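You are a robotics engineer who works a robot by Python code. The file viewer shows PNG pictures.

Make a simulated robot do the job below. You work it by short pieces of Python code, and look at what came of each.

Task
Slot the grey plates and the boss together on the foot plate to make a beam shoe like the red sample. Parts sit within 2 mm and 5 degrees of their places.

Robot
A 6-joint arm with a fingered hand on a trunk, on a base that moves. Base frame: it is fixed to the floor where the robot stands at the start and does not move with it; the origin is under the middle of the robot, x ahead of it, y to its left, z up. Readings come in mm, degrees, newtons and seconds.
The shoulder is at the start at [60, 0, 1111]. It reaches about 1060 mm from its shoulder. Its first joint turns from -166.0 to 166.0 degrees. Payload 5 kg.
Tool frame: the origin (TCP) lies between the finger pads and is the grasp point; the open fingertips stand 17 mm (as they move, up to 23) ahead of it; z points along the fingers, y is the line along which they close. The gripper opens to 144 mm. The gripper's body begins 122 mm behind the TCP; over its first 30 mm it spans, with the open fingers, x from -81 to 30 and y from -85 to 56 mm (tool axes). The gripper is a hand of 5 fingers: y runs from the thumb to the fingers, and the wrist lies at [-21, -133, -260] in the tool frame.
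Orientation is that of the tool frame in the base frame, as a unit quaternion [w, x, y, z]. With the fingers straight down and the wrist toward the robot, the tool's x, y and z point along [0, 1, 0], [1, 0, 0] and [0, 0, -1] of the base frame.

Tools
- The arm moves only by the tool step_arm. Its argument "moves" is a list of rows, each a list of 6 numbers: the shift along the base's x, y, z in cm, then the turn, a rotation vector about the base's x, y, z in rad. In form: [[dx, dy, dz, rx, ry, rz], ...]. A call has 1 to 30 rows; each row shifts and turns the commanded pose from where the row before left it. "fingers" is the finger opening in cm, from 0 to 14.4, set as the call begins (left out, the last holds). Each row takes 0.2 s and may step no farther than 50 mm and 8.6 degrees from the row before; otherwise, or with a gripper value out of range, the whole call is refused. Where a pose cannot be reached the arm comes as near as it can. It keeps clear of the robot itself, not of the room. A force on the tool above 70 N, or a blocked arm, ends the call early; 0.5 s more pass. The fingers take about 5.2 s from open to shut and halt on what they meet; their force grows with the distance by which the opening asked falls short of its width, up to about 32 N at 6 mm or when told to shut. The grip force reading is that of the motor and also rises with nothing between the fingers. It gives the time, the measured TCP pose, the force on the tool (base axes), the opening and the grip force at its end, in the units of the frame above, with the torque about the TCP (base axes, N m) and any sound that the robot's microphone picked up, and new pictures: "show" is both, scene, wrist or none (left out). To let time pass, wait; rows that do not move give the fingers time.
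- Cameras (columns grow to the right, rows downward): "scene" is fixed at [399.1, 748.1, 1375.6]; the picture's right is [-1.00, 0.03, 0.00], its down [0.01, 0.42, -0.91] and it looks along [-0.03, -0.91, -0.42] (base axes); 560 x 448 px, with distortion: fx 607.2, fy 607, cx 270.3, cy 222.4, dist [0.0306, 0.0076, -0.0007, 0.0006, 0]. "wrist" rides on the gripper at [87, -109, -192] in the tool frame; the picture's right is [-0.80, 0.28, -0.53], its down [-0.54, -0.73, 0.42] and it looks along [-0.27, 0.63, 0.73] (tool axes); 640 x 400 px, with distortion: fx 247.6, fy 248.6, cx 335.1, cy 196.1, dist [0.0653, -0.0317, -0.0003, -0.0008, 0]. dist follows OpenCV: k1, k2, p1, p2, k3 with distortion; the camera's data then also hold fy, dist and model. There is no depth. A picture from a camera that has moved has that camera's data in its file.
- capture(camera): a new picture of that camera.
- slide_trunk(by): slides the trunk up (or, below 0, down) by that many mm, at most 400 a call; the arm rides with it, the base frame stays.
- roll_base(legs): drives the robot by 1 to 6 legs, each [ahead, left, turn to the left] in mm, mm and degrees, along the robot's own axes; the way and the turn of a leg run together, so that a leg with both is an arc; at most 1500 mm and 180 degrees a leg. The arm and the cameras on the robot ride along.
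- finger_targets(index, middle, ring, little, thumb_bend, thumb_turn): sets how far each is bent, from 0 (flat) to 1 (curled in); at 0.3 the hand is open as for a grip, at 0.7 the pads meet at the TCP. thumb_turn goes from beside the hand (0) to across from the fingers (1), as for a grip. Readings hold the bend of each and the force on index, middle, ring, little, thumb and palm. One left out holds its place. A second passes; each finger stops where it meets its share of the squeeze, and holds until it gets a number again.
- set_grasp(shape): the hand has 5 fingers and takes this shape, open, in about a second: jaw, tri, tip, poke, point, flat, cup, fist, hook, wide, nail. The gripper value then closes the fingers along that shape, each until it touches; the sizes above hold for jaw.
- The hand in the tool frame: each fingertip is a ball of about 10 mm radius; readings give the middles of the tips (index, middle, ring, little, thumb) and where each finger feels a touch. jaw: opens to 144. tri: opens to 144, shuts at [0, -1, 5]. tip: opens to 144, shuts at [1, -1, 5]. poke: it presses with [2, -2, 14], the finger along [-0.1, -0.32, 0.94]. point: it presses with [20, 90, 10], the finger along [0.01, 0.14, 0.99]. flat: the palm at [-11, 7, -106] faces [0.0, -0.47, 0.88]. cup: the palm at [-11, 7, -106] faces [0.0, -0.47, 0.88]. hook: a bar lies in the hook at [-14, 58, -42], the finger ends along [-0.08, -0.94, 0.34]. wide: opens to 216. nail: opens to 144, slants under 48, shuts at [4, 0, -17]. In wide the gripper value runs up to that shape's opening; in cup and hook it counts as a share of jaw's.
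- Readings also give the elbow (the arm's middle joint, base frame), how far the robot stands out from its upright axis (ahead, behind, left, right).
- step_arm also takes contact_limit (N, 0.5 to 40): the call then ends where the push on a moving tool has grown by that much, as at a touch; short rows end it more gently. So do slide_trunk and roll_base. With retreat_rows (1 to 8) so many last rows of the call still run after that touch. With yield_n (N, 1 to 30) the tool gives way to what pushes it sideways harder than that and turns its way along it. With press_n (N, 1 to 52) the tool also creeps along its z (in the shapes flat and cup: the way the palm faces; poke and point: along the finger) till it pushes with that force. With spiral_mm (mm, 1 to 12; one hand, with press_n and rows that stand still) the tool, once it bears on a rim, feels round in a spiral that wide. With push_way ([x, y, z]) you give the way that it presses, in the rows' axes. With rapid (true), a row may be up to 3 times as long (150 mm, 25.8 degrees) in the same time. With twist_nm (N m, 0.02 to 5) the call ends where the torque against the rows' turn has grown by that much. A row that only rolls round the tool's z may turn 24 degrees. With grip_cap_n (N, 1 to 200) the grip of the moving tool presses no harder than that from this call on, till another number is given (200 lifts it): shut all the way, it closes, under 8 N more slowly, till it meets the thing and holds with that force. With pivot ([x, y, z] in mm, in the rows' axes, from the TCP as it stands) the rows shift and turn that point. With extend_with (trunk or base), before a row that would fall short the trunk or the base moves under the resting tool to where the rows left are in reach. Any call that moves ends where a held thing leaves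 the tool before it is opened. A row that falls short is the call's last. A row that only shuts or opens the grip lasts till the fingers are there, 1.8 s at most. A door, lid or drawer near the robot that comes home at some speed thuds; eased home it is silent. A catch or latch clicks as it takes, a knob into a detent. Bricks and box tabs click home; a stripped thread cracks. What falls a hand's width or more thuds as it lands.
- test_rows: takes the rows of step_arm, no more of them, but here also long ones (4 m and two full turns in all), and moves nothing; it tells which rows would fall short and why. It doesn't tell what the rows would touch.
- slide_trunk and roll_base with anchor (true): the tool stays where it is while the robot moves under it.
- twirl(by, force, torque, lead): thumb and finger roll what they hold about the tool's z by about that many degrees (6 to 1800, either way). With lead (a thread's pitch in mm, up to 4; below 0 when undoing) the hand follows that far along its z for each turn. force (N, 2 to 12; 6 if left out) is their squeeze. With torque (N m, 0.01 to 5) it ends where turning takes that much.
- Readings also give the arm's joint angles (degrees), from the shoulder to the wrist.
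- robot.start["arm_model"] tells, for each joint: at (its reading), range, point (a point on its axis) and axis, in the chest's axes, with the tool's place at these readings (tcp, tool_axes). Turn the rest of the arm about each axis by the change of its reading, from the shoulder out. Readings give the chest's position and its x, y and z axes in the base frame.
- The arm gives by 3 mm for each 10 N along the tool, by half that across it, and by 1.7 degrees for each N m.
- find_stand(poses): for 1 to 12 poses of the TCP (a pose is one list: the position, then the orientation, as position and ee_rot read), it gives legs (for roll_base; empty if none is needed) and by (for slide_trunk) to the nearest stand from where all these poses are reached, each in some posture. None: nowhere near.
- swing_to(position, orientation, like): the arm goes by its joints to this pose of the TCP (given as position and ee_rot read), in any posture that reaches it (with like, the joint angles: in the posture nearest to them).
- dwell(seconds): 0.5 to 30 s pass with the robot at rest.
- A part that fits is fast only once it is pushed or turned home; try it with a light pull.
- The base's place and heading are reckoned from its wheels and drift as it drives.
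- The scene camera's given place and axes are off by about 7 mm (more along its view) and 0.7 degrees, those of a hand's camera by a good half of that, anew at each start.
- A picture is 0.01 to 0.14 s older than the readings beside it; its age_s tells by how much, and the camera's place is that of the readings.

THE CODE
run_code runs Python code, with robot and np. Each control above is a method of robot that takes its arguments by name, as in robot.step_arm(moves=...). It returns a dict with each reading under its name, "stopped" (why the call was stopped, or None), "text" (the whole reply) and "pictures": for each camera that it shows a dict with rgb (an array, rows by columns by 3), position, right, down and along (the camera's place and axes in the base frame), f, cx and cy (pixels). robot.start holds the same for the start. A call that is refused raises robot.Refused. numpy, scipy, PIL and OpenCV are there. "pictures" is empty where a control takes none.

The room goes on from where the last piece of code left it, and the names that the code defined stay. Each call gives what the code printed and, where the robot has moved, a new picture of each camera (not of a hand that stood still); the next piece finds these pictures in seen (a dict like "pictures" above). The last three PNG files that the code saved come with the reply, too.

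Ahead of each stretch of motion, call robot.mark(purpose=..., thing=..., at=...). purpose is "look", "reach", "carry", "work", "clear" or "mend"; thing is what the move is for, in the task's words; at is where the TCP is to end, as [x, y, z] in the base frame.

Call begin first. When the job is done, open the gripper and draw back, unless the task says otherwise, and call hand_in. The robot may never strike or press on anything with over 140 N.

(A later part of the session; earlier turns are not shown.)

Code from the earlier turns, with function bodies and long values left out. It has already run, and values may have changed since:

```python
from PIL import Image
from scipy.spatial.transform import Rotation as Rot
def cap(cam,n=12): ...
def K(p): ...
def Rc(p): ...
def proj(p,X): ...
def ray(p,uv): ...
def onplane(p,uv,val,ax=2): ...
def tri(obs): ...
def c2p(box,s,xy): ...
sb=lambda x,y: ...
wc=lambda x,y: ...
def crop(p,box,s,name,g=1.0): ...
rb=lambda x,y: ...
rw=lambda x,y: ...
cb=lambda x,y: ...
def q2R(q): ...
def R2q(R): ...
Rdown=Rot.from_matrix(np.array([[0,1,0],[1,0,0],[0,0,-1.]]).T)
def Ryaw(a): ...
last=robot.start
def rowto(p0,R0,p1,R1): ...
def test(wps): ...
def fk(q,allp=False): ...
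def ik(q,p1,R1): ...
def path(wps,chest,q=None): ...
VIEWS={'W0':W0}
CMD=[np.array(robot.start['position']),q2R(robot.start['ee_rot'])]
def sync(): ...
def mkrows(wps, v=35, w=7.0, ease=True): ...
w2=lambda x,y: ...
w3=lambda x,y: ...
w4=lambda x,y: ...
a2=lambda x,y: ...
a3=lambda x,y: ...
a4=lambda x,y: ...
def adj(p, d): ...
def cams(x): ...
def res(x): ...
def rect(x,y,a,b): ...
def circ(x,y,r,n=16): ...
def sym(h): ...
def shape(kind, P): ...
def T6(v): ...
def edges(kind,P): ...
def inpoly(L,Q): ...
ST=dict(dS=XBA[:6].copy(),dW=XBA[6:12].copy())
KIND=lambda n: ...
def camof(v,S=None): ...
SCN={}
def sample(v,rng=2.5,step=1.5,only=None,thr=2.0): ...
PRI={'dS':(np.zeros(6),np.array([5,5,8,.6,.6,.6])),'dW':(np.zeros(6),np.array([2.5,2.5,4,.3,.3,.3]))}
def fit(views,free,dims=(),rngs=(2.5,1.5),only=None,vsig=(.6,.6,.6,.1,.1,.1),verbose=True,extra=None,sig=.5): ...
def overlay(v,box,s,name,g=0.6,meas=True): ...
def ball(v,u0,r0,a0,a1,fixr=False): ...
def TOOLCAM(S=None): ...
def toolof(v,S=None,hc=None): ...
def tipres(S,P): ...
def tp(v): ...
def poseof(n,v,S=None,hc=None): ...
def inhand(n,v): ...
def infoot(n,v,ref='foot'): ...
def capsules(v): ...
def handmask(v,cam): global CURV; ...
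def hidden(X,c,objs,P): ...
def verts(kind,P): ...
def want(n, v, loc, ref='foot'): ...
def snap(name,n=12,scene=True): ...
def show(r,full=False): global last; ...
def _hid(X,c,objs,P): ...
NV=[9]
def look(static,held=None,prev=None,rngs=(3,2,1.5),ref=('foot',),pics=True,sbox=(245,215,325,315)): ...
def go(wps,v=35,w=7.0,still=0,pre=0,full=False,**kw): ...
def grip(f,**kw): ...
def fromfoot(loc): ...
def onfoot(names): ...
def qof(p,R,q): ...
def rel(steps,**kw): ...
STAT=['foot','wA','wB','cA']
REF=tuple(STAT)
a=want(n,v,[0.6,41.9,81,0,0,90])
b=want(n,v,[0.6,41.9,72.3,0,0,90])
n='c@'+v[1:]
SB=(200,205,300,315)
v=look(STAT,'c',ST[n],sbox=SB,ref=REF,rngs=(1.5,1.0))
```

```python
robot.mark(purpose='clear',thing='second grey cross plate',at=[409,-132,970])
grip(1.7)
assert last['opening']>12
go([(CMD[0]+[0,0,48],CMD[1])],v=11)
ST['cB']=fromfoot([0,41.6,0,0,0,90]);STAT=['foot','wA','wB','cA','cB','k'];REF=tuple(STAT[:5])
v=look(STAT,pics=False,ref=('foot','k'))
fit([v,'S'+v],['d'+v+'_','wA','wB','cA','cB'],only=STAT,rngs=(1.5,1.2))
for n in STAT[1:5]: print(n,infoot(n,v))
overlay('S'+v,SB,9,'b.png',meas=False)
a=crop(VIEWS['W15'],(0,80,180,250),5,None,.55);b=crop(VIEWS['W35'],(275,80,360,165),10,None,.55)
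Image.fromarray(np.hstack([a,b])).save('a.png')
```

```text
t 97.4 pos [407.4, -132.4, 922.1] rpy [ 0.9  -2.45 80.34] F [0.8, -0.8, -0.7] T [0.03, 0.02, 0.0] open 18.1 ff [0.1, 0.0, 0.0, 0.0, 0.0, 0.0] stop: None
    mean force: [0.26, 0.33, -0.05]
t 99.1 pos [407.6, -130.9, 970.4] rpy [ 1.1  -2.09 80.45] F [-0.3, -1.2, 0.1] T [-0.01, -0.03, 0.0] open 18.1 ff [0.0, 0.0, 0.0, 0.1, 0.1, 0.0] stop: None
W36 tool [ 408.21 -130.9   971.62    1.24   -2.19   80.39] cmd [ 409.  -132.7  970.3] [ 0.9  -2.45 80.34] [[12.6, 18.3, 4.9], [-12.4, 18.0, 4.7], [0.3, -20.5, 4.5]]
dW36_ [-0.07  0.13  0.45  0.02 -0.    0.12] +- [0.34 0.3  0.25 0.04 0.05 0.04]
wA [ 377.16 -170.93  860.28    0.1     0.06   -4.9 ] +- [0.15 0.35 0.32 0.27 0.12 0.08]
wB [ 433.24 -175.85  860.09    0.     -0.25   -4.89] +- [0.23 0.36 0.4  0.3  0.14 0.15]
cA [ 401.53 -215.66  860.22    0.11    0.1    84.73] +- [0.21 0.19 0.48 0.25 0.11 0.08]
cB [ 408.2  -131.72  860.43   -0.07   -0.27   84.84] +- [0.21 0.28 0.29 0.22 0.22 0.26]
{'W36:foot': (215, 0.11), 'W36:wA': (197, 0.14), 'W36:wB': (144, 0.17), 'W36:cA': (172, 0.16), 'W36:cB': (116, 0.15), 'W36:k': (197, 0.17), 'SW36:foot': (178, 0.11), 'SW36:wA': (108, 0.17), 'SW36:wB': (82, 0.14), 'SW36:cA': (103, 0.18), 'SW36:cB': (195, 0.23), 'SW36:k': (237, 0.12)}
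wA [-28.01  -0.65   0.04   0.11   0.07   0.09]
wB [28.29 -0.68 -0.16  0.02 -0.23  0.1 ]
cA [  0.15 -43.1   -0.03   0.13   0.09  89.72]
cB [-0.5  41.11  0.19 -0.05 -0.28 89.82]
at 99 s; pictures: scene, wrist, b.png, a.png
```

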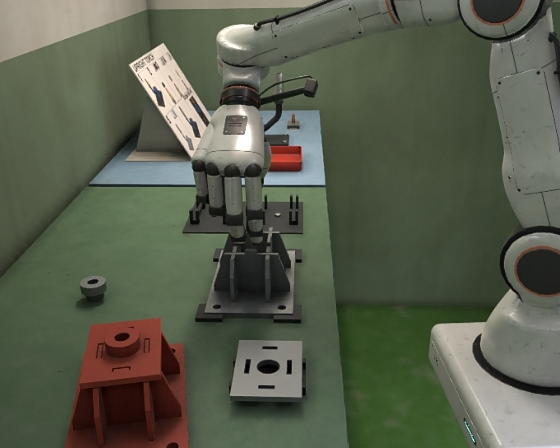

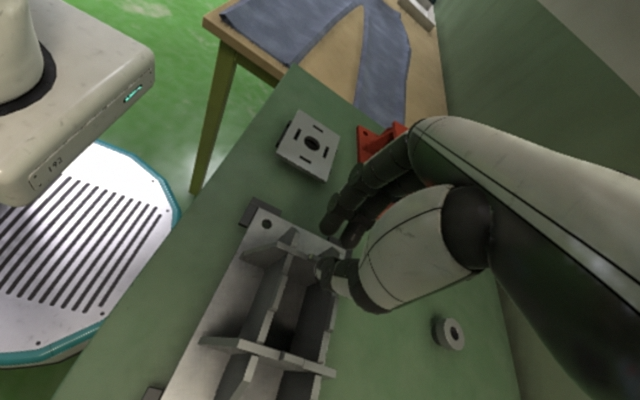

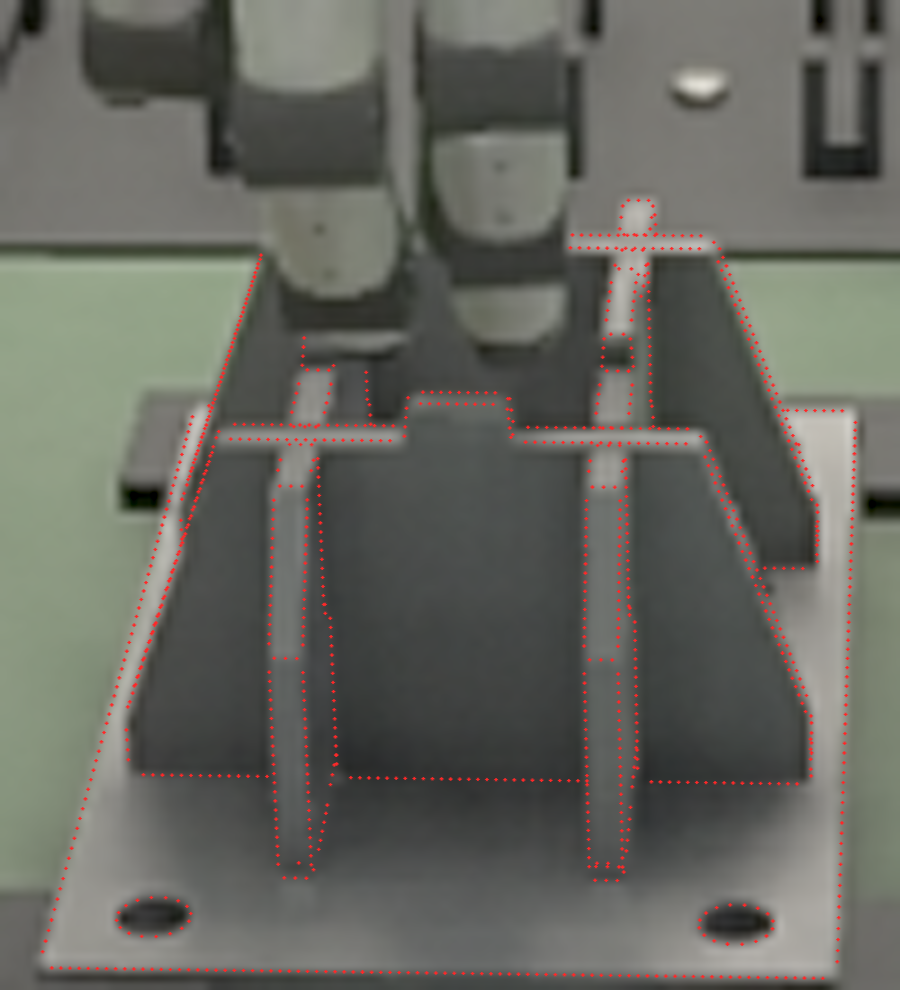

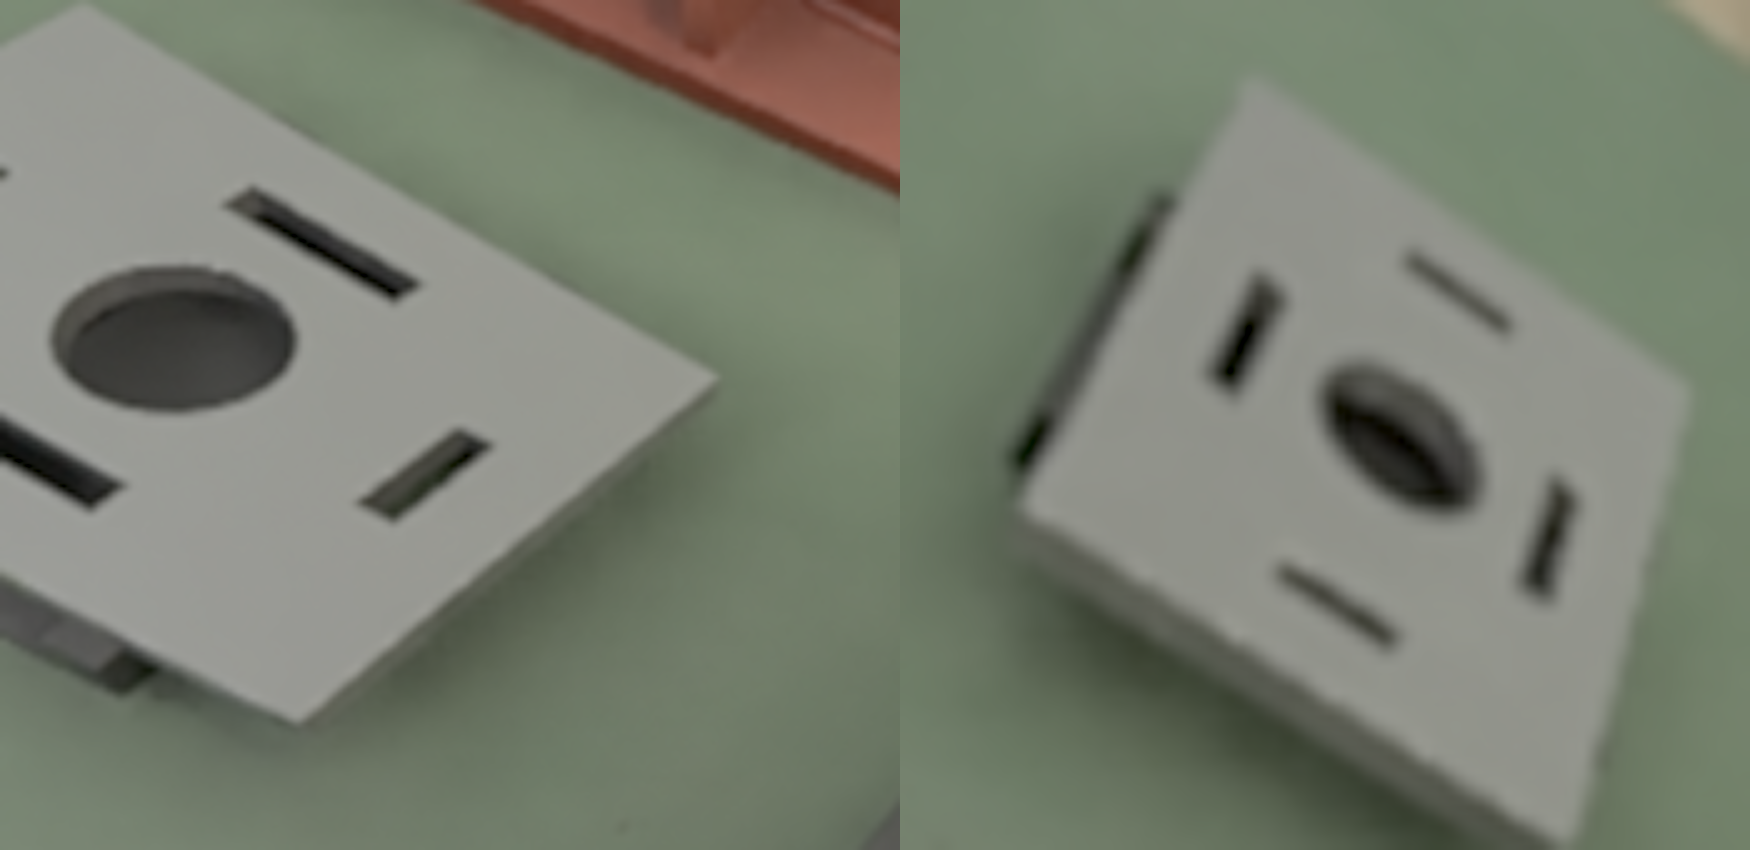

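```python
kc=ST['k'][:3].copy();print(kc)
robot.mark(purpose='reach',thing='grey cap plate',at=[float(kc[0].round(1)),float(kc[1].round(1)),872.5])
go([([394,20,972],Ryaw(84)),([kc[0]-.5,kc[1]-6,940],Ryaw(85)),([kc[0]-.5,kc[1]-1.3,922],Ryaw(85)),([kc[0]-.5,kc[1]-1.3,902],Ryaw(85))],v=22,fingers=14.4)
v=look(STAT,pics=False,ref=('k',))
print(last['text'])
overlay(v,(180,130,430,400),4,'a.png',meas=False);overlay('S'+v,(200,290,330,420),8,'b.png',meas=False)
```

```text
[387.84  89.56 872.19]
t 102.6 pos [389.4, 89.1, 903.0] rpy [-0.    0.11 85.19] F [0.7, 0.3, 0.4] T [-0.01, 0.01, -0.01] open 136.1 ff [0.0, 0.0, 0.0, 0.1, 0.0, 0.0] stop: None
W37 tool [389.85  89.85 902.8    0.13  -0.01  85.22] cmd [387.34  88.26 902.  ] [ 0.  0. 85.] [[11.8, 79.2, 5.1], [-12.1, 82.3, 5.9], [-0.1, -82.7, 3.2]]
time_s: 102.6
position: [389.4, 89.1, 903.0]
ee_rot: [0.0, 0.042, 0.999, -0.001]
wrist_force: [0.7, 0.3, 0.4]
ft_torque: [-0.01, 0.01, -0.01]
opening: 136.1
grip_force: 0.0
shape: tri
bend: [0.3, 0.3, 0.95, 0.96, 0.34, 0.98]
finger forces: [0.0, 0.0, 0.0, 0.1, 0.0, 0.0]
fingertips: [[11.8, 79.2, 5.1], [-12.1, 82.3, 5.9], [-35.2, -10.2, -78.3], [-50.6, -12.3, -88.4], [-0.1, -82.7, 3.2]]
joint angles: [6.4, 0.5, 0.0, 119.6, -116.8, -79.5, 92.4]
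elbow: [25.5, -4.9, 1333.2]
joints allow a turn about the tool's z of: [60.0, -150.0]
trunk travel left (down, up): [-391.0, 199.0]
robot x, y, heading: [-73.8, 1.3, 0.1]
stands out: [556.0, 319.0, 319.0, 319.0]
chest position: [-75.1, 1.0, 981.4]
chest axes: [[1.0, 0.0014, -0.0007], [-0.0014, 1.0, -0.0004], [0.0007, 0.0004, 1.0]]
at 105 s; pictures: scene, wrist, a.png, b.png
```

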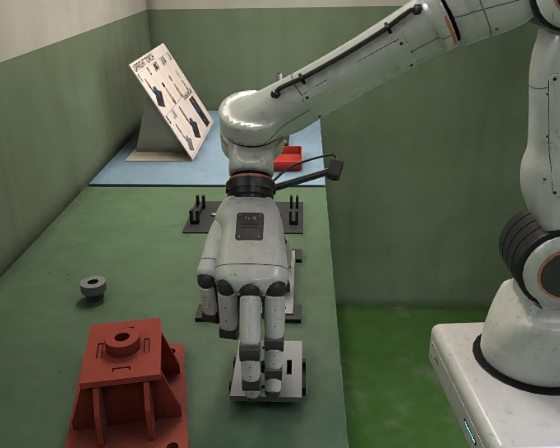

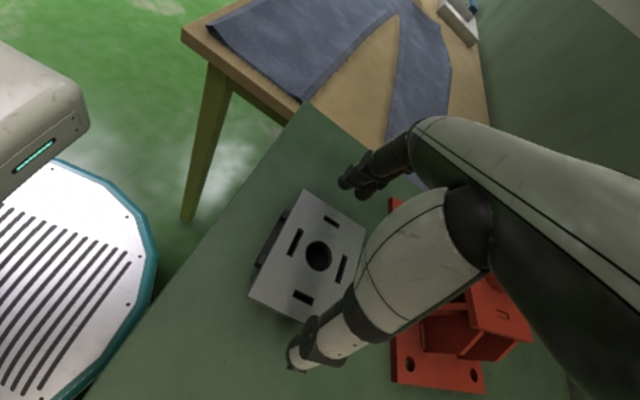

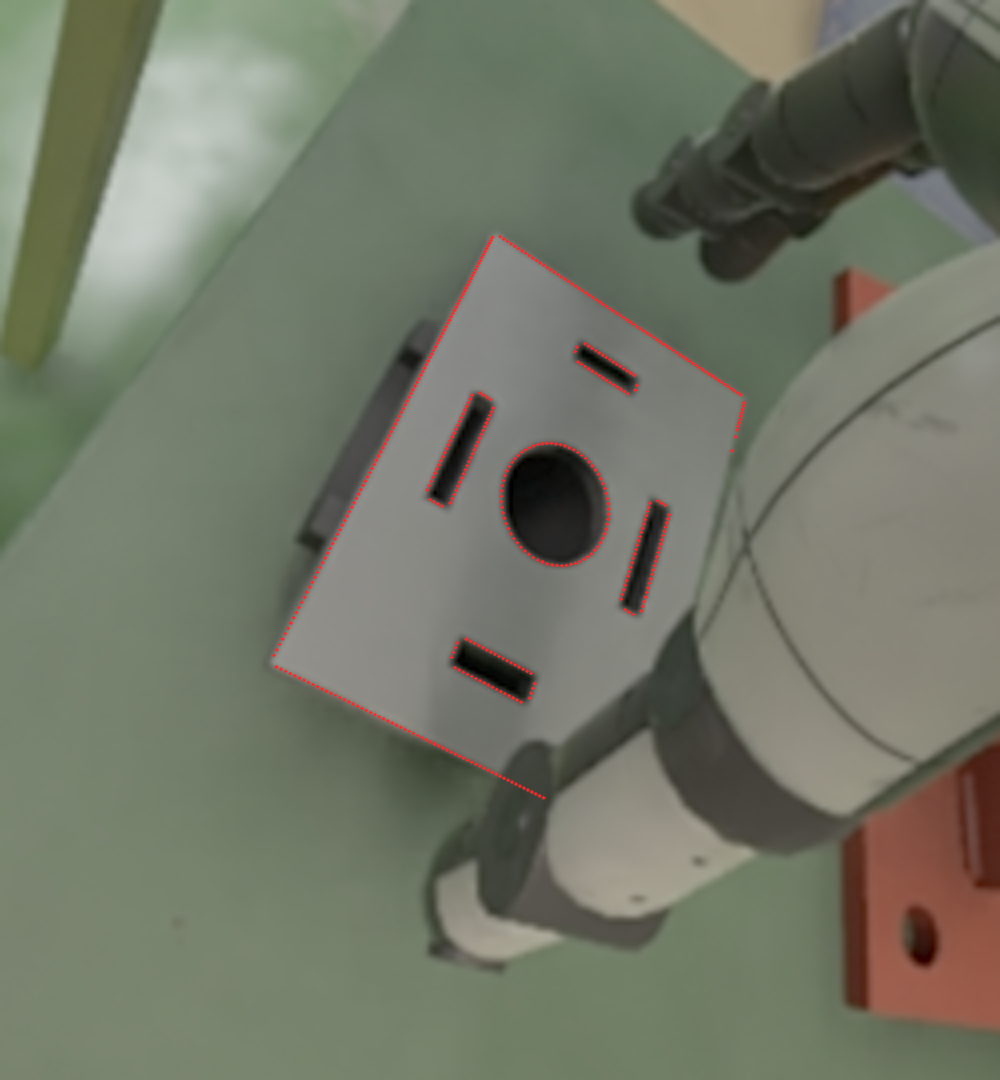

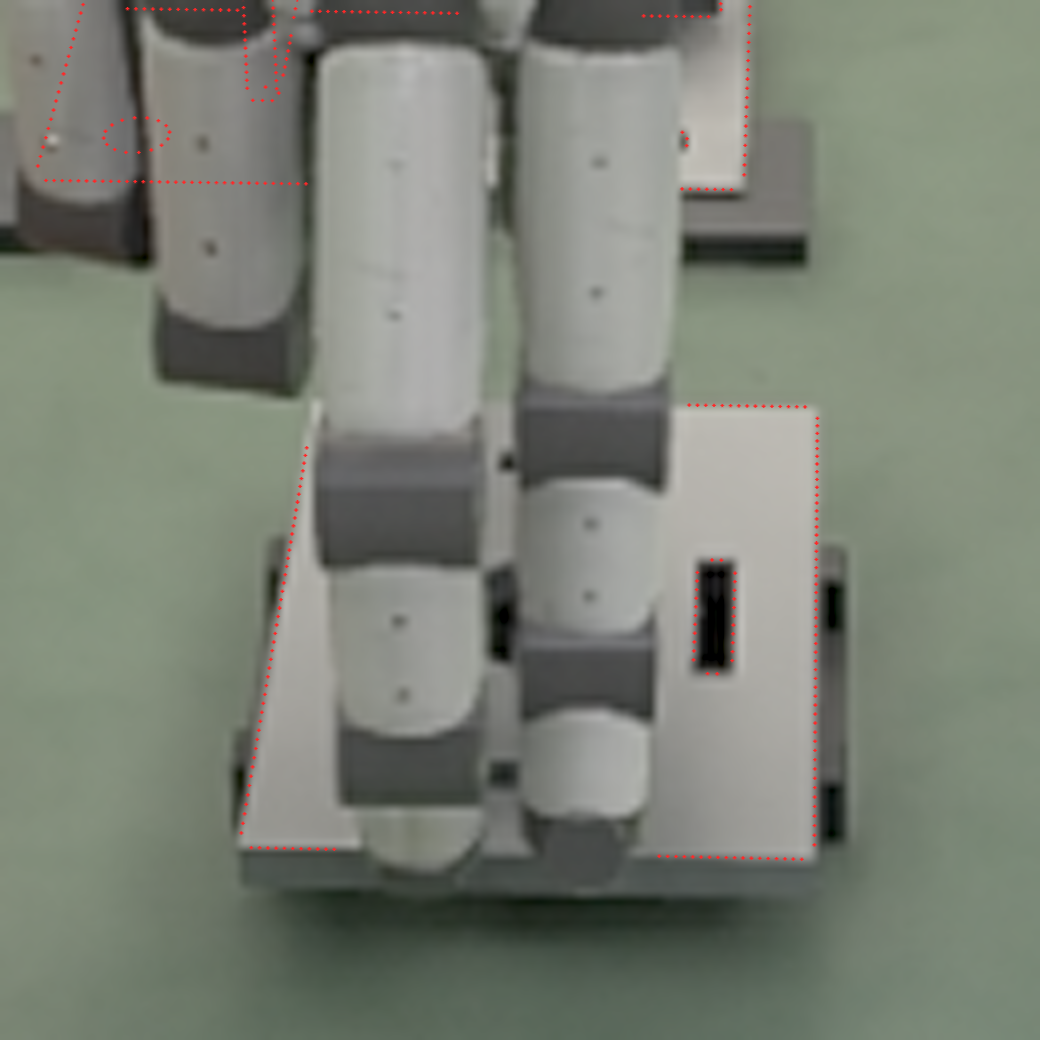

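```python
Rk=Rot.from_euler('xyz',[0.5,0,84.9],degrees=True)*Rdown
go([(CMD[0]+[-1.2,0,-12],Rk),(CMD[0]+[-1.2,0,-30.6],Rk)],v=7,fingers=13.6)
v=look(['k'],pics=False,ref=('k',))
print(inhand('k',v))
overlay(v,(180,130,430,400),4,'a.png',meas=False);overlay('S'+v,(200,310,330,440),8,'b.png',meas=False)
```

```text
t 108.9 pos [388.4, 90.5, 870.9] rpy [ 0.68  0.14 85.19] F [-0.9, 0.7, 0.1] T [-0.03, -0.01, -0.03] open 135.7 ff [0.0, 0.0, 0.1, 0.1, 0.0, 0.1] stop: None
W38 tool [388.25  90.5  871.05   0.74   0.1   85.2 ] cmd [386.14  88.26 871.4 ] [ 0.5  0.  84.9] [[11.5, 77.8, 6.2], [-12.4, 78.0, 5.4], [0.5, -78.1, 4.3]]
[ -0.98   0.34   1.14   0.11  -0.73 -90.18]
at 109 s; pictures: scene, wrist, a.png, b.png
```

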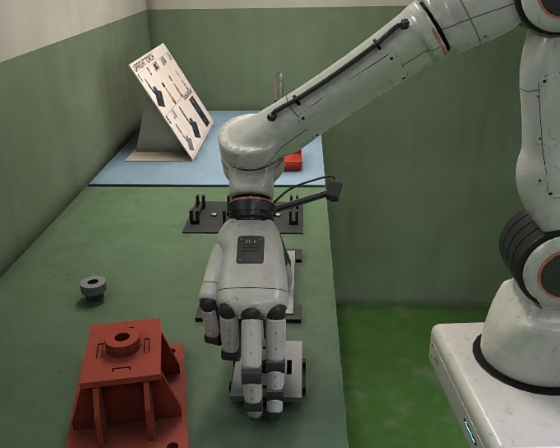

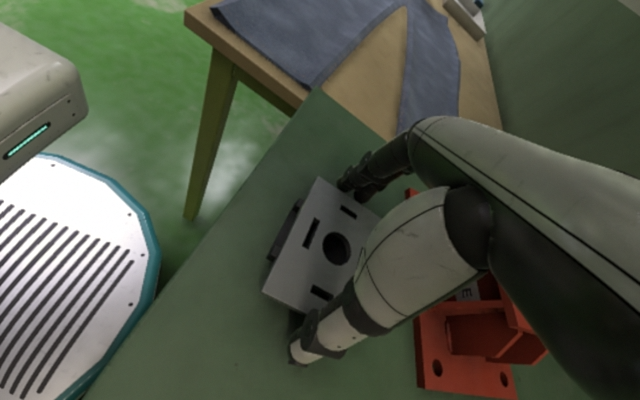

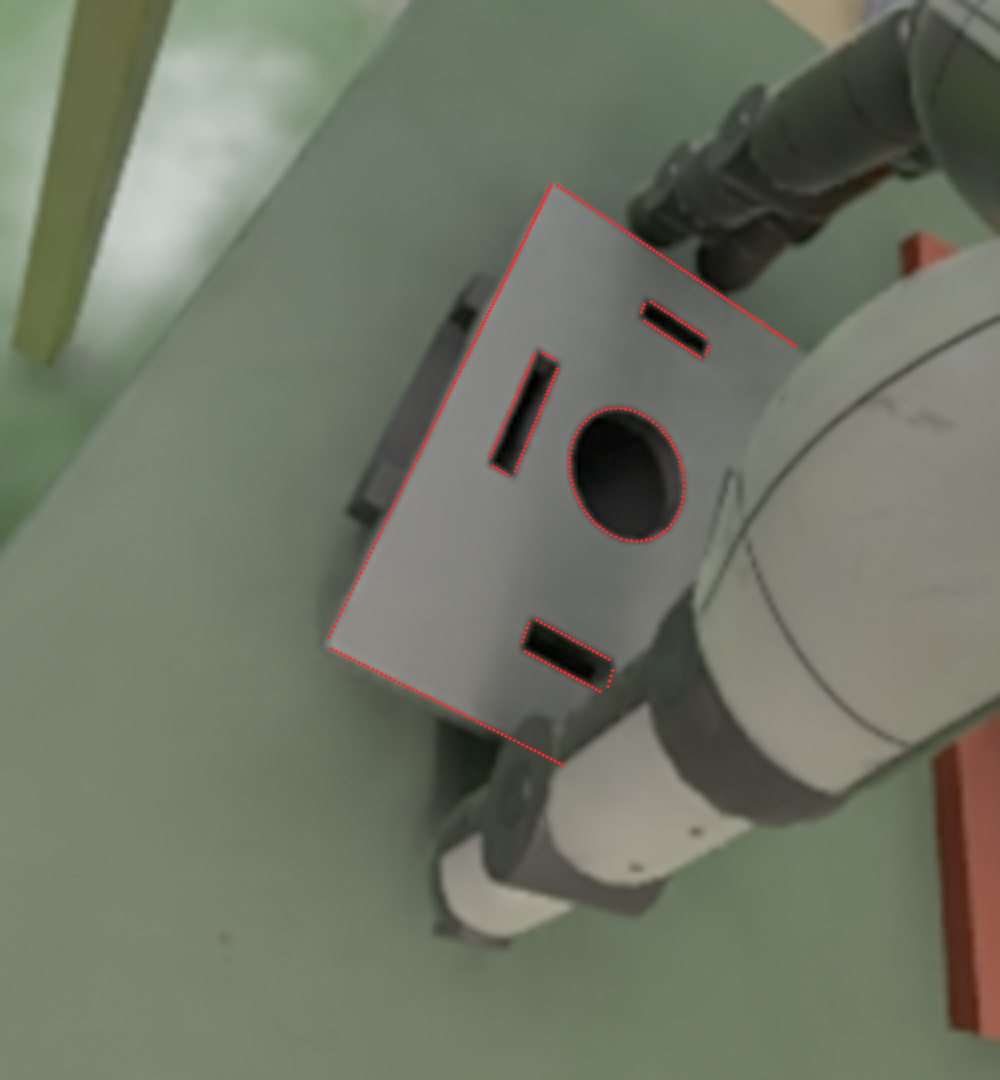

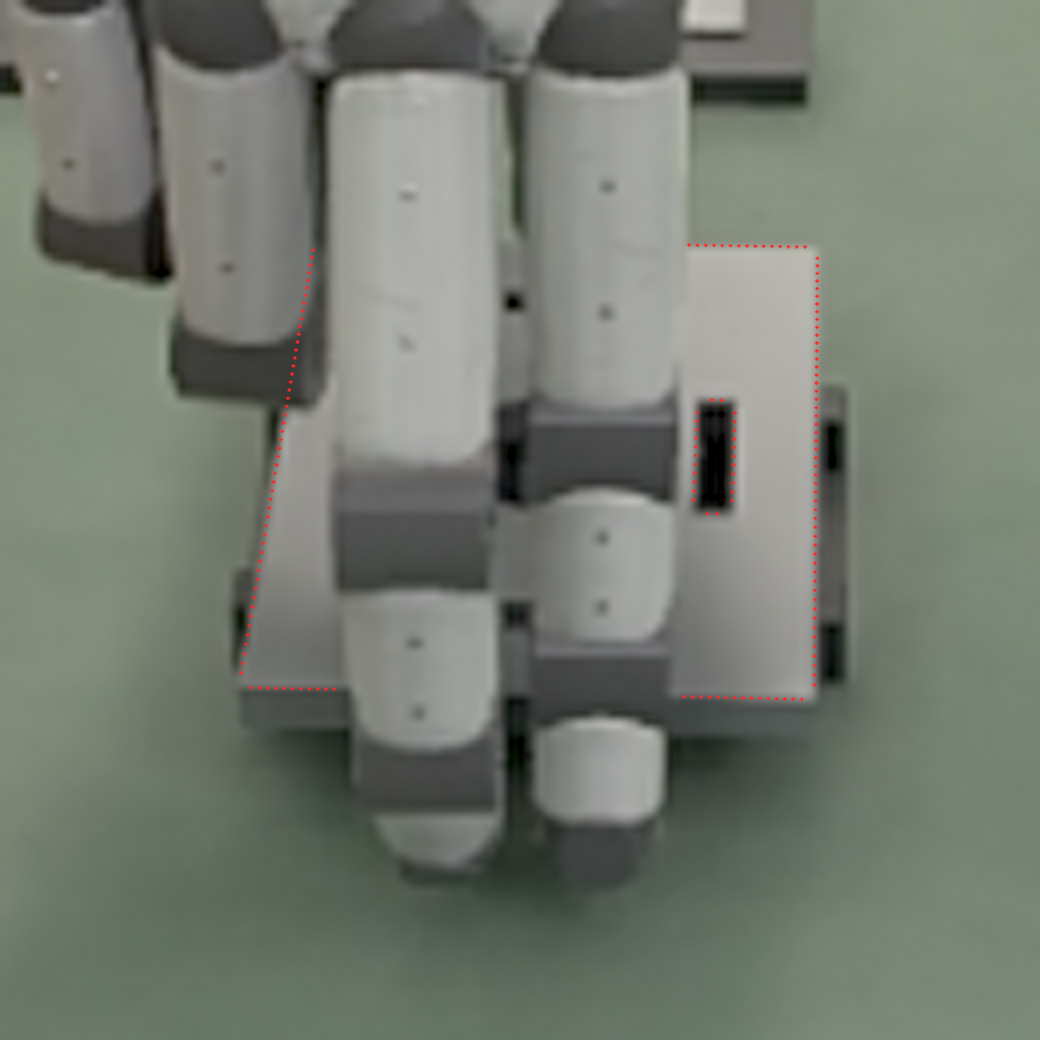

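```python
ih=inhand('k',v)
grip(0,grip_cap_n=22)
print(last['text'])
assert last['finger forces'][4]>10 and last['opening']>105
g=fromfoot([0,-0.8,78,0,0,0])[:3]-(ST['k'][:3]-tp(v)[:3])
robot.mark(purpose='carry',thing='grey cap plate',at=[float(a) for a in g.round(1)])
go([(CMD[0]+[0,0,16],CMD[1])],v=6,full=True)
NV[0]+=1;v='W%d'%NV[0];snap(v);n='k@%d'%NV[0];ST[n]=ih.copy();SCN[v]=SCN['S'+v]=[n];ST['d'+v+'_']=np.zeros(6)
fit([v],[n],rngs=(4,2.5,1.5))
overlay(v,(180,130,430,400),4,'a.png',meas=False);overlay('S'+v,(200,310,330,440),8,'b.png',meas=False)
```

```text
t 110.4 pos [386.8, 88.6, 871.5] rpy [ 0.69  0.03 85.19] F [0.6, -1.5, 0.4] T [-0.07, -0.01, -0.02] open 120.3 ff [5.7, 12.5, 0.0, 0.0, 19.2, 0.1] stop: None
    mean force: [-0.13, -0.26, 0.16]
time_s: 110.4
position: [386.8, 88.6, 871.5]
ee_rot: [-0.006, 0.042, 0.999, 0.0]
wrist_force: [0.6, -1.5, 0.4]
mean force: [-0.13, -0.26, 0.16]
ft_torque: [-0.07, -0.01, -0.02]
opening: 120.3
grip_force: 22.3
shape: tri
bend: [0.35, 0.37, 0.98, 0.99, 0.38, 0.98]
finger forces: [5.7, 12.5, 0.0, 0.0, 19.2, 0.1]
fingertips: [[12.5, 69.8, 7.8], [-11.9, 68.6, 5.9], [-34.5, -9.9, -85.0], [-51.1, -10.3, -93.6], [1.6, -65.5, 4.5]]
touch: [[11.1, 62.2, -0.7], [-12.2, 62.1, 6.4], -, -, [0.6, -58.3, 3.0]]
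joint angles: [6.5, 3.0, 0.0, 121.6, -116.9, -75.8, 88.0]
elbow: [44.4, -5.6, 1335.3]
joints allow a turn about the tool's z of: [60.0, -150.0]
trunk travel left (down, up): [-391.0, 199.0]
robot x, y, heading: [-73.8, 1.3, 0.1]
stands out: [555.0, 319.0, 319.0, 319.0]
chest position: [-75.1, 0.9, 981.4]
chest axes: [[1.0, 0.0013, -0.0007], [-0.0013, 1.0, -0.0003], [0.0007, 0.0003, 1.0]]
time_s: 111.6
position: [386.0, 90.7, 885.1]
ee_rot: [-0.006, 0.042, 0.999, -0.001]
wrist_force: [-0.3, -0.2, -6.8]
ft_torque: [-0.01, -0.01, 0.0]
opening: 119.2
grip_force: 21.7
shape: tri
bend: [0.35, 0.37, 1.0, 1.0, 0.39, 0.98]
finger forces: [5.6, 13.6, 0.0, 0.0, 19.2, 0.1]
fingertips: [[12.1, 70.8, 6.7], [-12.1, 68.7, 5.3], [-35.1, -7.0, -93.7], [-52.3, -7.8, -100.1], [1.6, -65.5, 4.5]]
touch: [[13.2, 61.9, 0.2], [-11.7, 62.2, 4.7], -, -, [1.4, -58.0, 3.5]]
joint angles: [6.3, 1.5, 0.0, 120.8, -117.0, -77.7, 90.6]
elbow: [33.0, -6.6, 1332.7]
joints allow a turn about the tool's z of: [60.0, -150.0]
trunk travel left (down, up): [-391.0, 199.0]
robot x, y, heading: [-73.8, 1.4, 0.1]
stands out: [554.0, 319.0, 319.0, 319.0]
chest position: [-75.0, 1.0, 981.4]
chest axes: [[1.0, 0.0014, -0.0008], [-0.0014, 1.0, -0.0005], [0.0008, 0.0005, 1.0]]
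k@39 [  0.94   0.4    1.83  -0.33   0.76 -90.57] +- [0.23 0.15 0.43 0.24 0.32 0.1 ]
{'W39:k@39': (274, 0.14)}
at 112 s; pictures: scene, wrist, a.png, b.png
```

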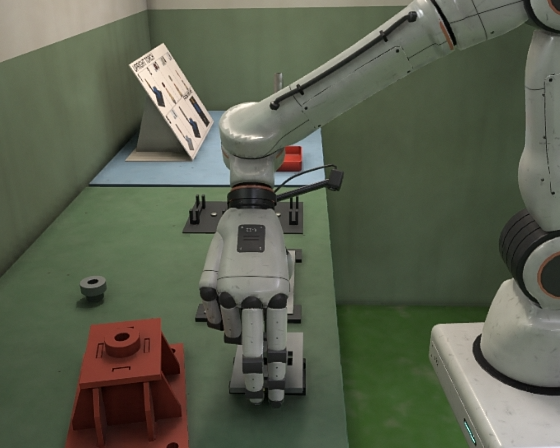

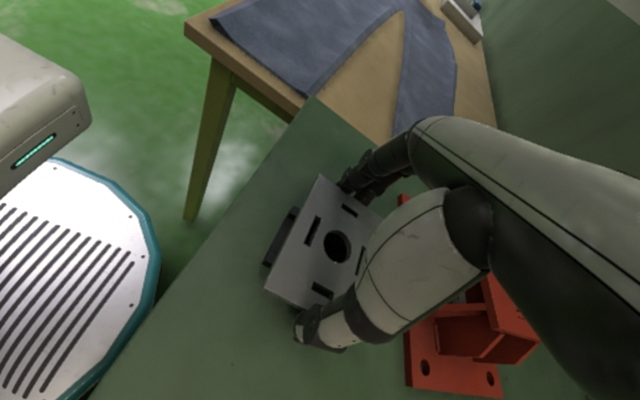

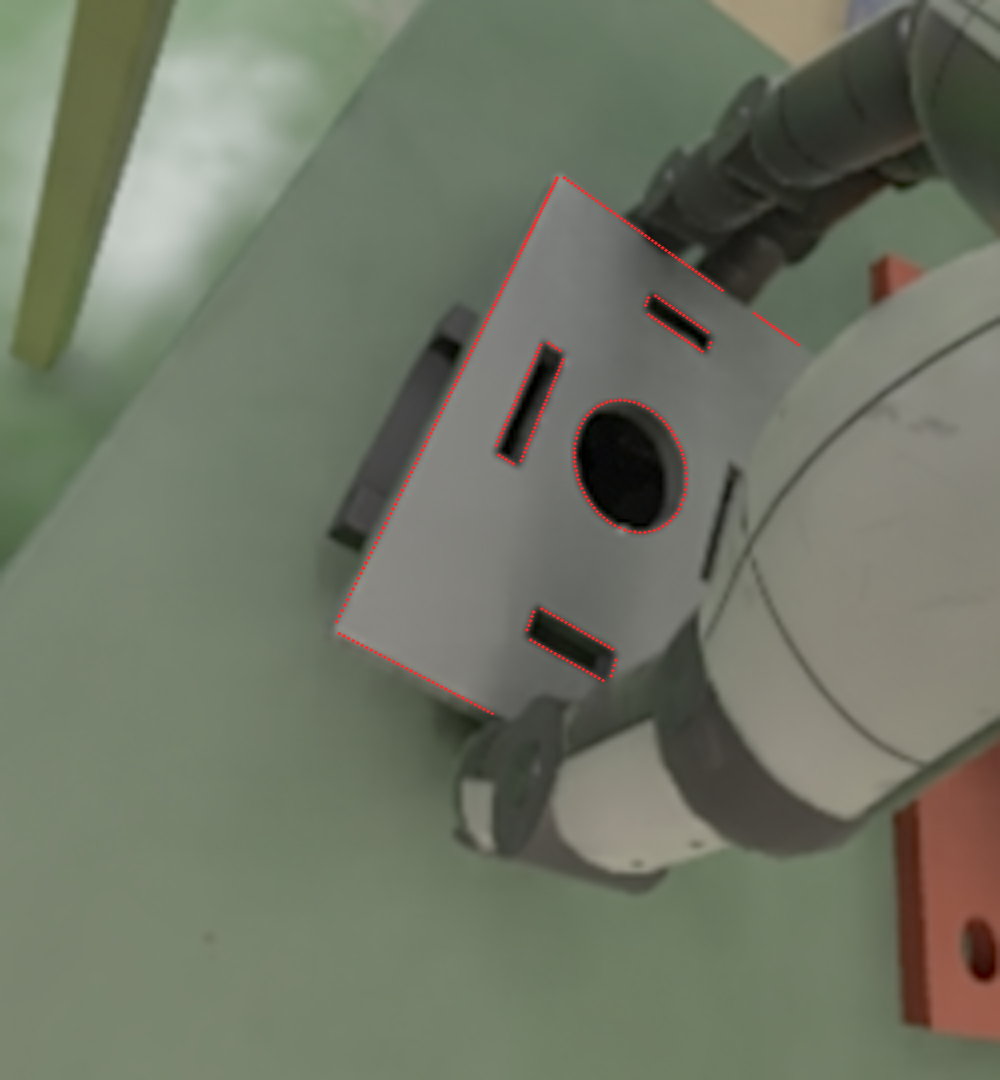

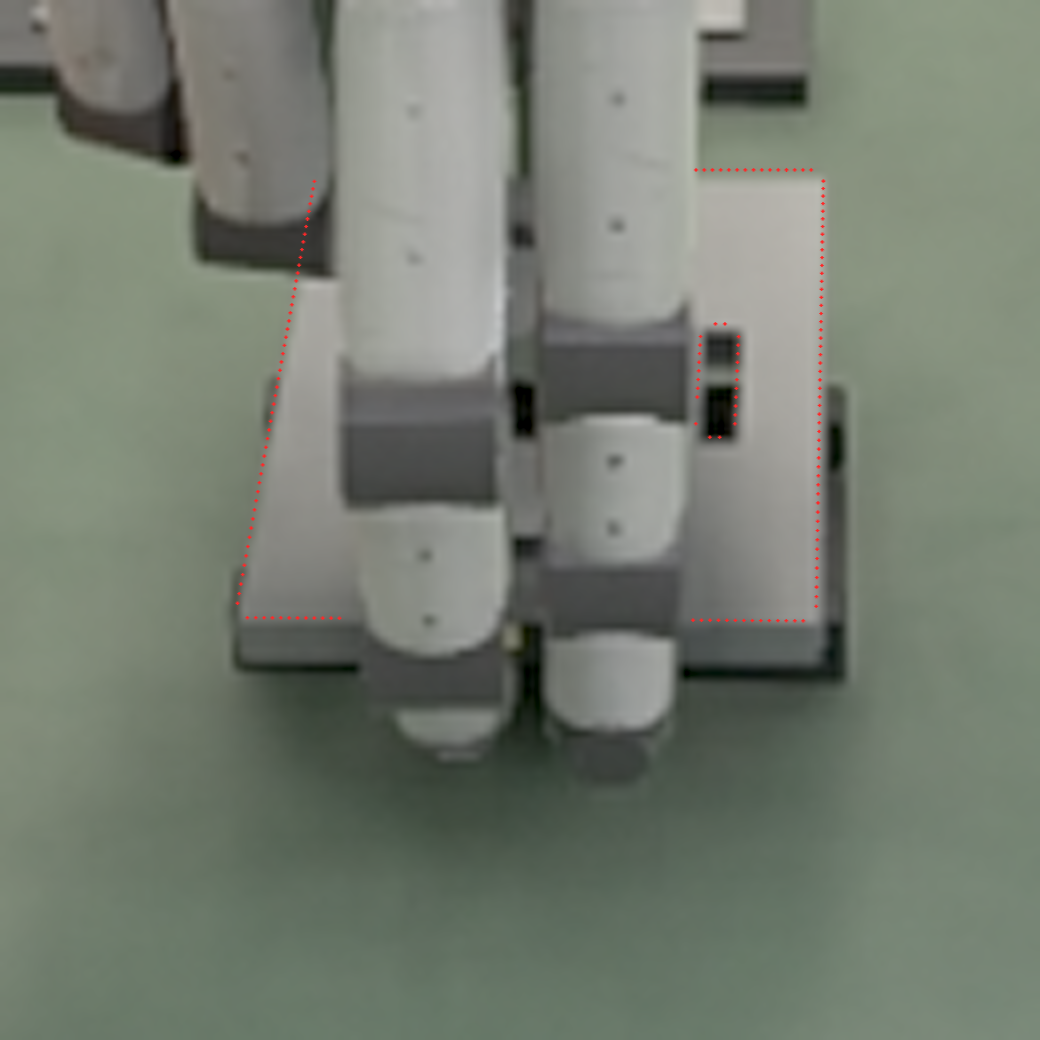

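```python
p0=CMD[0].copy()
a=want(n,v,[0,-.8,95.5,0.2,0,0]);print(a[0],(a[1]*Rdown.inv()).as_euler('xyz',degrees=True))
pa=a[0]+[-1,1,-.8]
go([(p0+[1,-12,45],CMD[1]),(np.r_[p0[0]+5,p0[1]-60,969],a[1]),(np.r_[pa[:2]+[-.5,6],968],a[1]),(pa+[0,0,8],a[1]),(pa,a[1])],v=24)
STAT=['foot','wA','wB','cA','cB'];SB=(200,205,310,320)
v=look(STAT,'k',ST[n],sbox=SB,ref=REF,rngs=(3,2,1.2))
overlay(v,(180,150,420,400),5,'a.png',meas=False)
```

```text
[ 403.83 -177.    954.38] [-0.86 -0.58 85.28]
t 115.2 pos [405.6, -175.2, 953.6] rpy [-0.91 -0.26 85.53] F [0.9, -0.5, -5.5] T [-0.01, 0.05, 0.03] open 120.9 ff [5.5, 13.5, 0.0, 0.1, 19.2, 0.0] stop: None
dW40_ [-0.62 -0.65 -0.65  0.14 -0.03  0.07] +- [0.29 0.25 0.15 0.05 0.05 0.04]
k@40 [  1.32  -0.12   0.84   0.37   0.72 -90.3 ] +- [0.1  0.07 0.19 0.14 0.23 0.09]
{'W40:foot': (261, 0.09), 'W40:wA': (89, 0.19), 'W40:wB': (19, 0.24), 'W40:cA': (61, 0.26), 'W40:cB': (68, 0.15), 'W40:k@40': (257, 0.15), 'SW40:foot': (178, 0.11), 'SW40:wA': (67, 0.13), 'SW40:wB': (67, 0.12), 'SW40:cA': (65, 0.2), 'SW40:cB': (152, 0.16), 'SW40:k@40': (64, 0.1)}
W40 part in foot frame [ 0.13 -0.01 93.96  0.7   0.08  0.25]
W40 tool [ 405.01 -174.01  953.36   -0.66   -0.31   85.57] cmd [ 402.83 -176.    953.58] [-0.86 -0.58 85.28] [[12.1, 70.8, 6.7], [-12.1, 68.7, 5.3], [0.1, -65.6, 4.6]]
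at 115 s; pictures: scene, wrist, b.png, a.png
```

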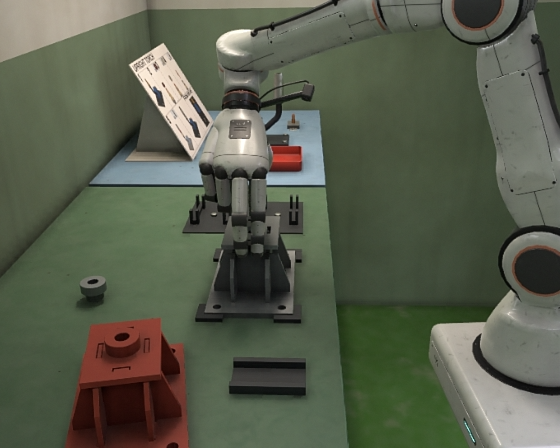

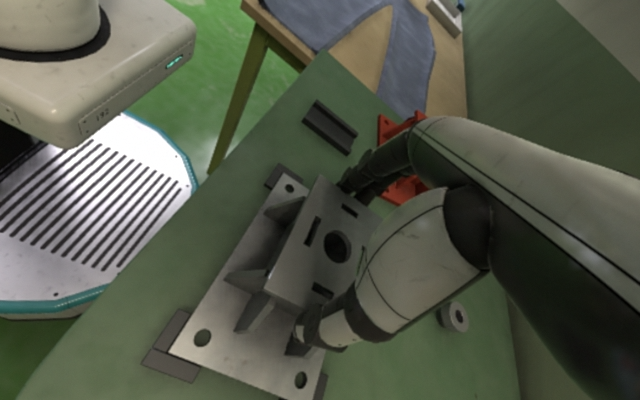

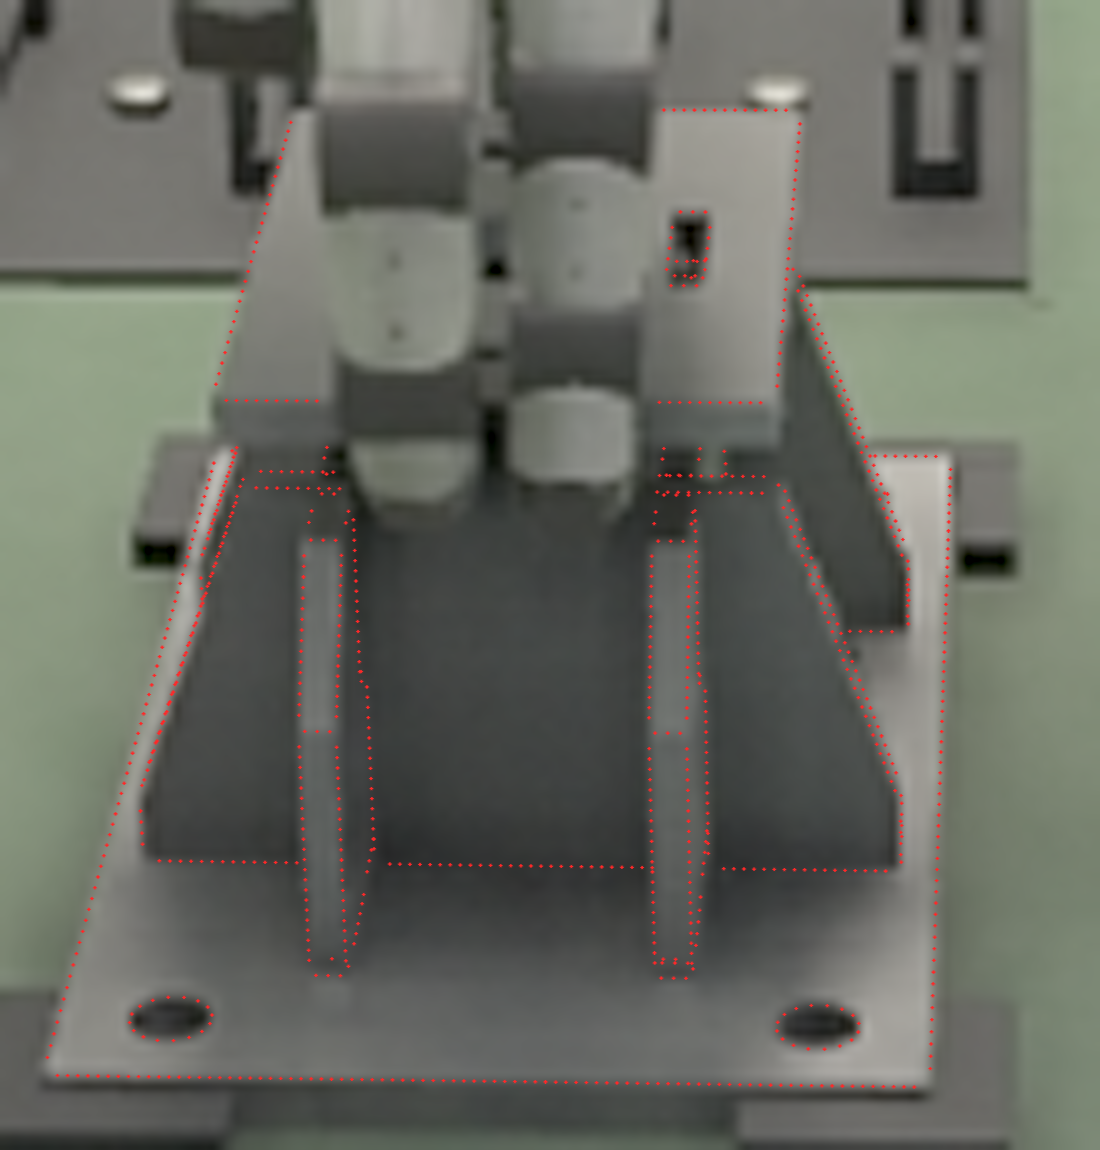

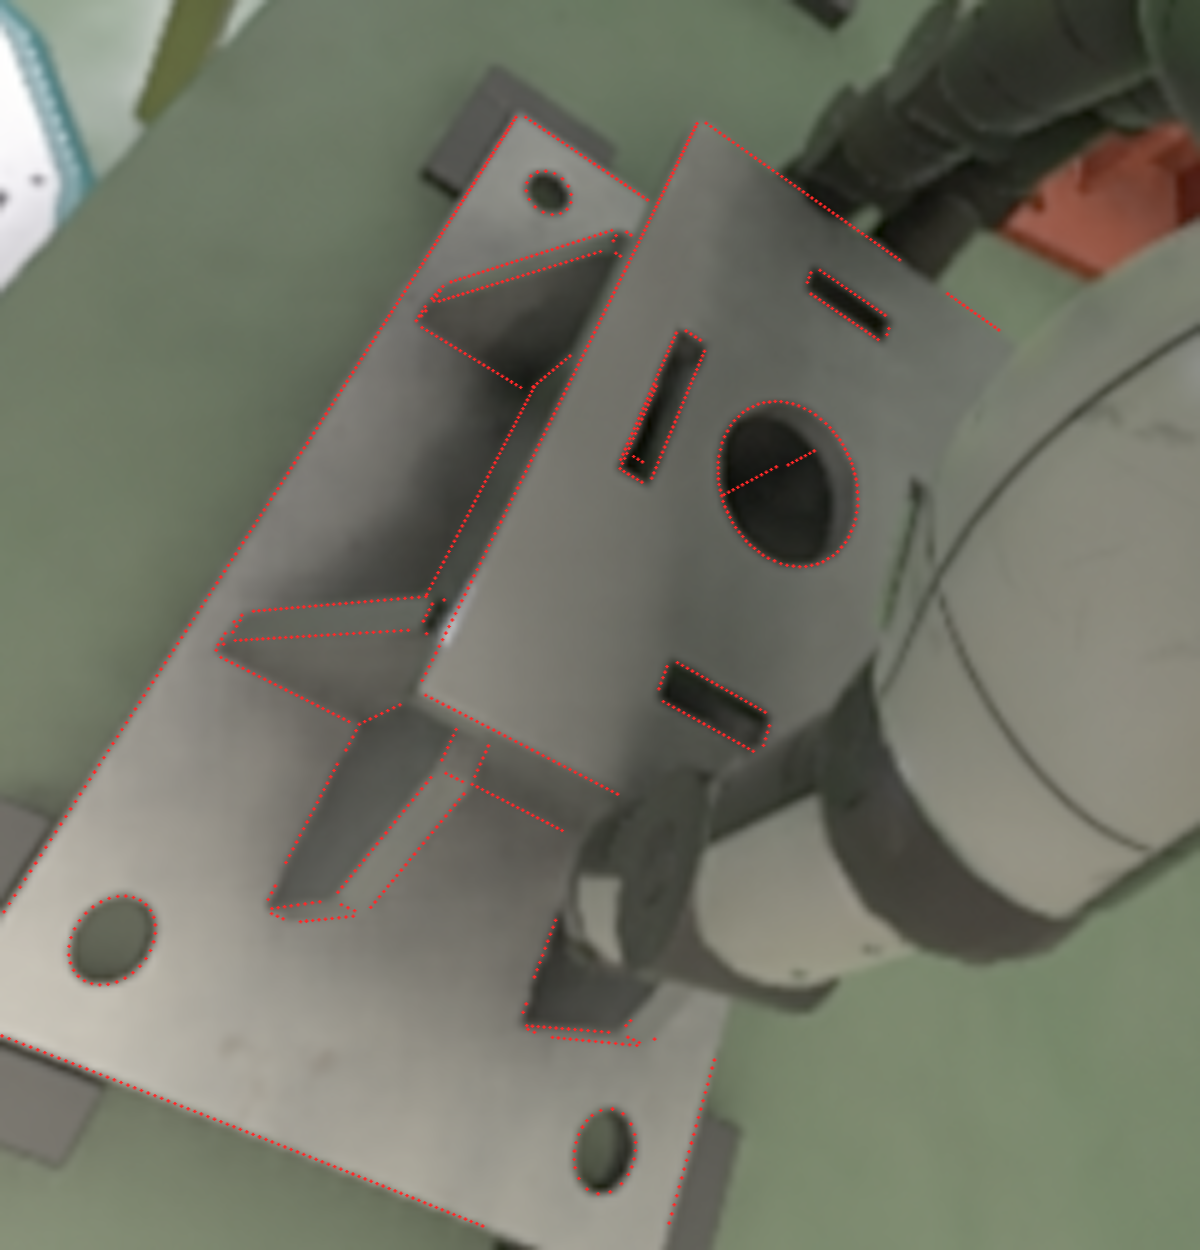

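```python
n='k@'+v[1:]
def flat(S,P):
    Rf,tf=T6(S['foot']);r=[]
    for m in ['wA','wB','cA','cB']:
        R,t=T6(S[m]);l=Rf.T@(t-tf);e=Rot.from_matrix(Rf.T@R).as_euler('xyz',degrees=True);r+=[l[2]/.05,e[0]/.02,e[1]/.1]
    return np.array(r)
PRI['foot']=(ST['foot'].copy(),np.array([.5,.5,.02,.01,.01,.3]))
fit(['W36','SW36','W40','SW40'],['dW36_','dW40_','foot','wA','wB','cA','cB',n],rngs=(1.3,1.1),extra=flat,verbose=False)
print(ST['foot'])
def tabs(v):
    o=[]
    for m in ['wA','wB','cA','cB']:
        R,t=T6(infoot(m,v));o.append(R@[0,0,77]+t);print(m,infoot(m,v),o[-1])
    return np.array(o)
tb=tabs(v);print(tb.mean(0),infoot(n,v))
```

```text
[ 405.22 -172.62  860.25   -0.01   -0.01   -5.01]
wA [-28.05  -0.56   0.01   0.     0.01   0.08] [-28.04  -0.56  77.01]
wB [27.98 -0.65 -0.01 -0.   -0.1   0.03] [27.85 -0.64 76.99]
cA [  0.17 -42.84   0.01   0.     0.01  89.75] [  0.18 -42.83  77.01]
cB [-0.59 40.94  0.01  0.   -0.07 89.67] [-0.58 40.85 77.01]
[-0.15 -0.8  77.  ] [ 0.04  0.03 94.06  0.65  0.11  0.24]
at 115 s; pictures: none, as the robot has not moved
```

```python
rel([[-.05,-.4,-2],[-.05,-.35,-2],[0,0,-2],[0,0,-1.7]])
v=look(STAT,'k',ST[n],sbox=SB,ref=REF,rngs=(1.5,1.2),pics=False)
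```

```text
t 117.0 pos [402.1, -175.4, 945.3] rpy [-0.91 -0.15 85.53] F [-0.7, 0.3, -5.0] T [-0.02, -0.03, 0.05] open 119.9 ff [5.4, 13.5, 0.1, 0.1, 19.0, 0.0] stop: None
dW41_ [ 0.09 -0.16  0.14 -0.04 -0.02 -0.  ] +- [0.29 0.25 0.14 0.05 0.05 0.04]
k@41 [  1.35  -0.21   0.82   0.25   0.79 -90.12] +- [0.1  0.08 0.19 0.14 0.23 0.08]
{'W41:foot': (258, 0.12), 'W41:wA': (98, 0.23), 'W41:wB': (17, 0.32), 'W41:cA': (58, 0.18), 'W41:cB': (66, 0.15), 'W41:k@41': (251, 0.13), 'SW41:foot': (177, 0.1), 'SW41:wA': (63, 0.14), 'SW41:wB': (64, 0.11), 'SW41:cA': (57, 0.24), 'SW41:cB': (136, 0.17), 'SW41:k@41': (66, 0.08)}
W41 part in foot frame [-2.15 -0.12 85.91  0.54  0.06  0.44]
W41 tool [ 402.75 -173.87  945.33   -0.74   -0.28   85.55] cmd [ 402.67 -176.74  945.88] [-0.86 -0.58 85.28] [[12.1, 70.8, 6.7], [-12.1, 68.7, 5.3], [0.1, -65.6, 4.6]]
at 117 s; pictures: scene, wrist
```

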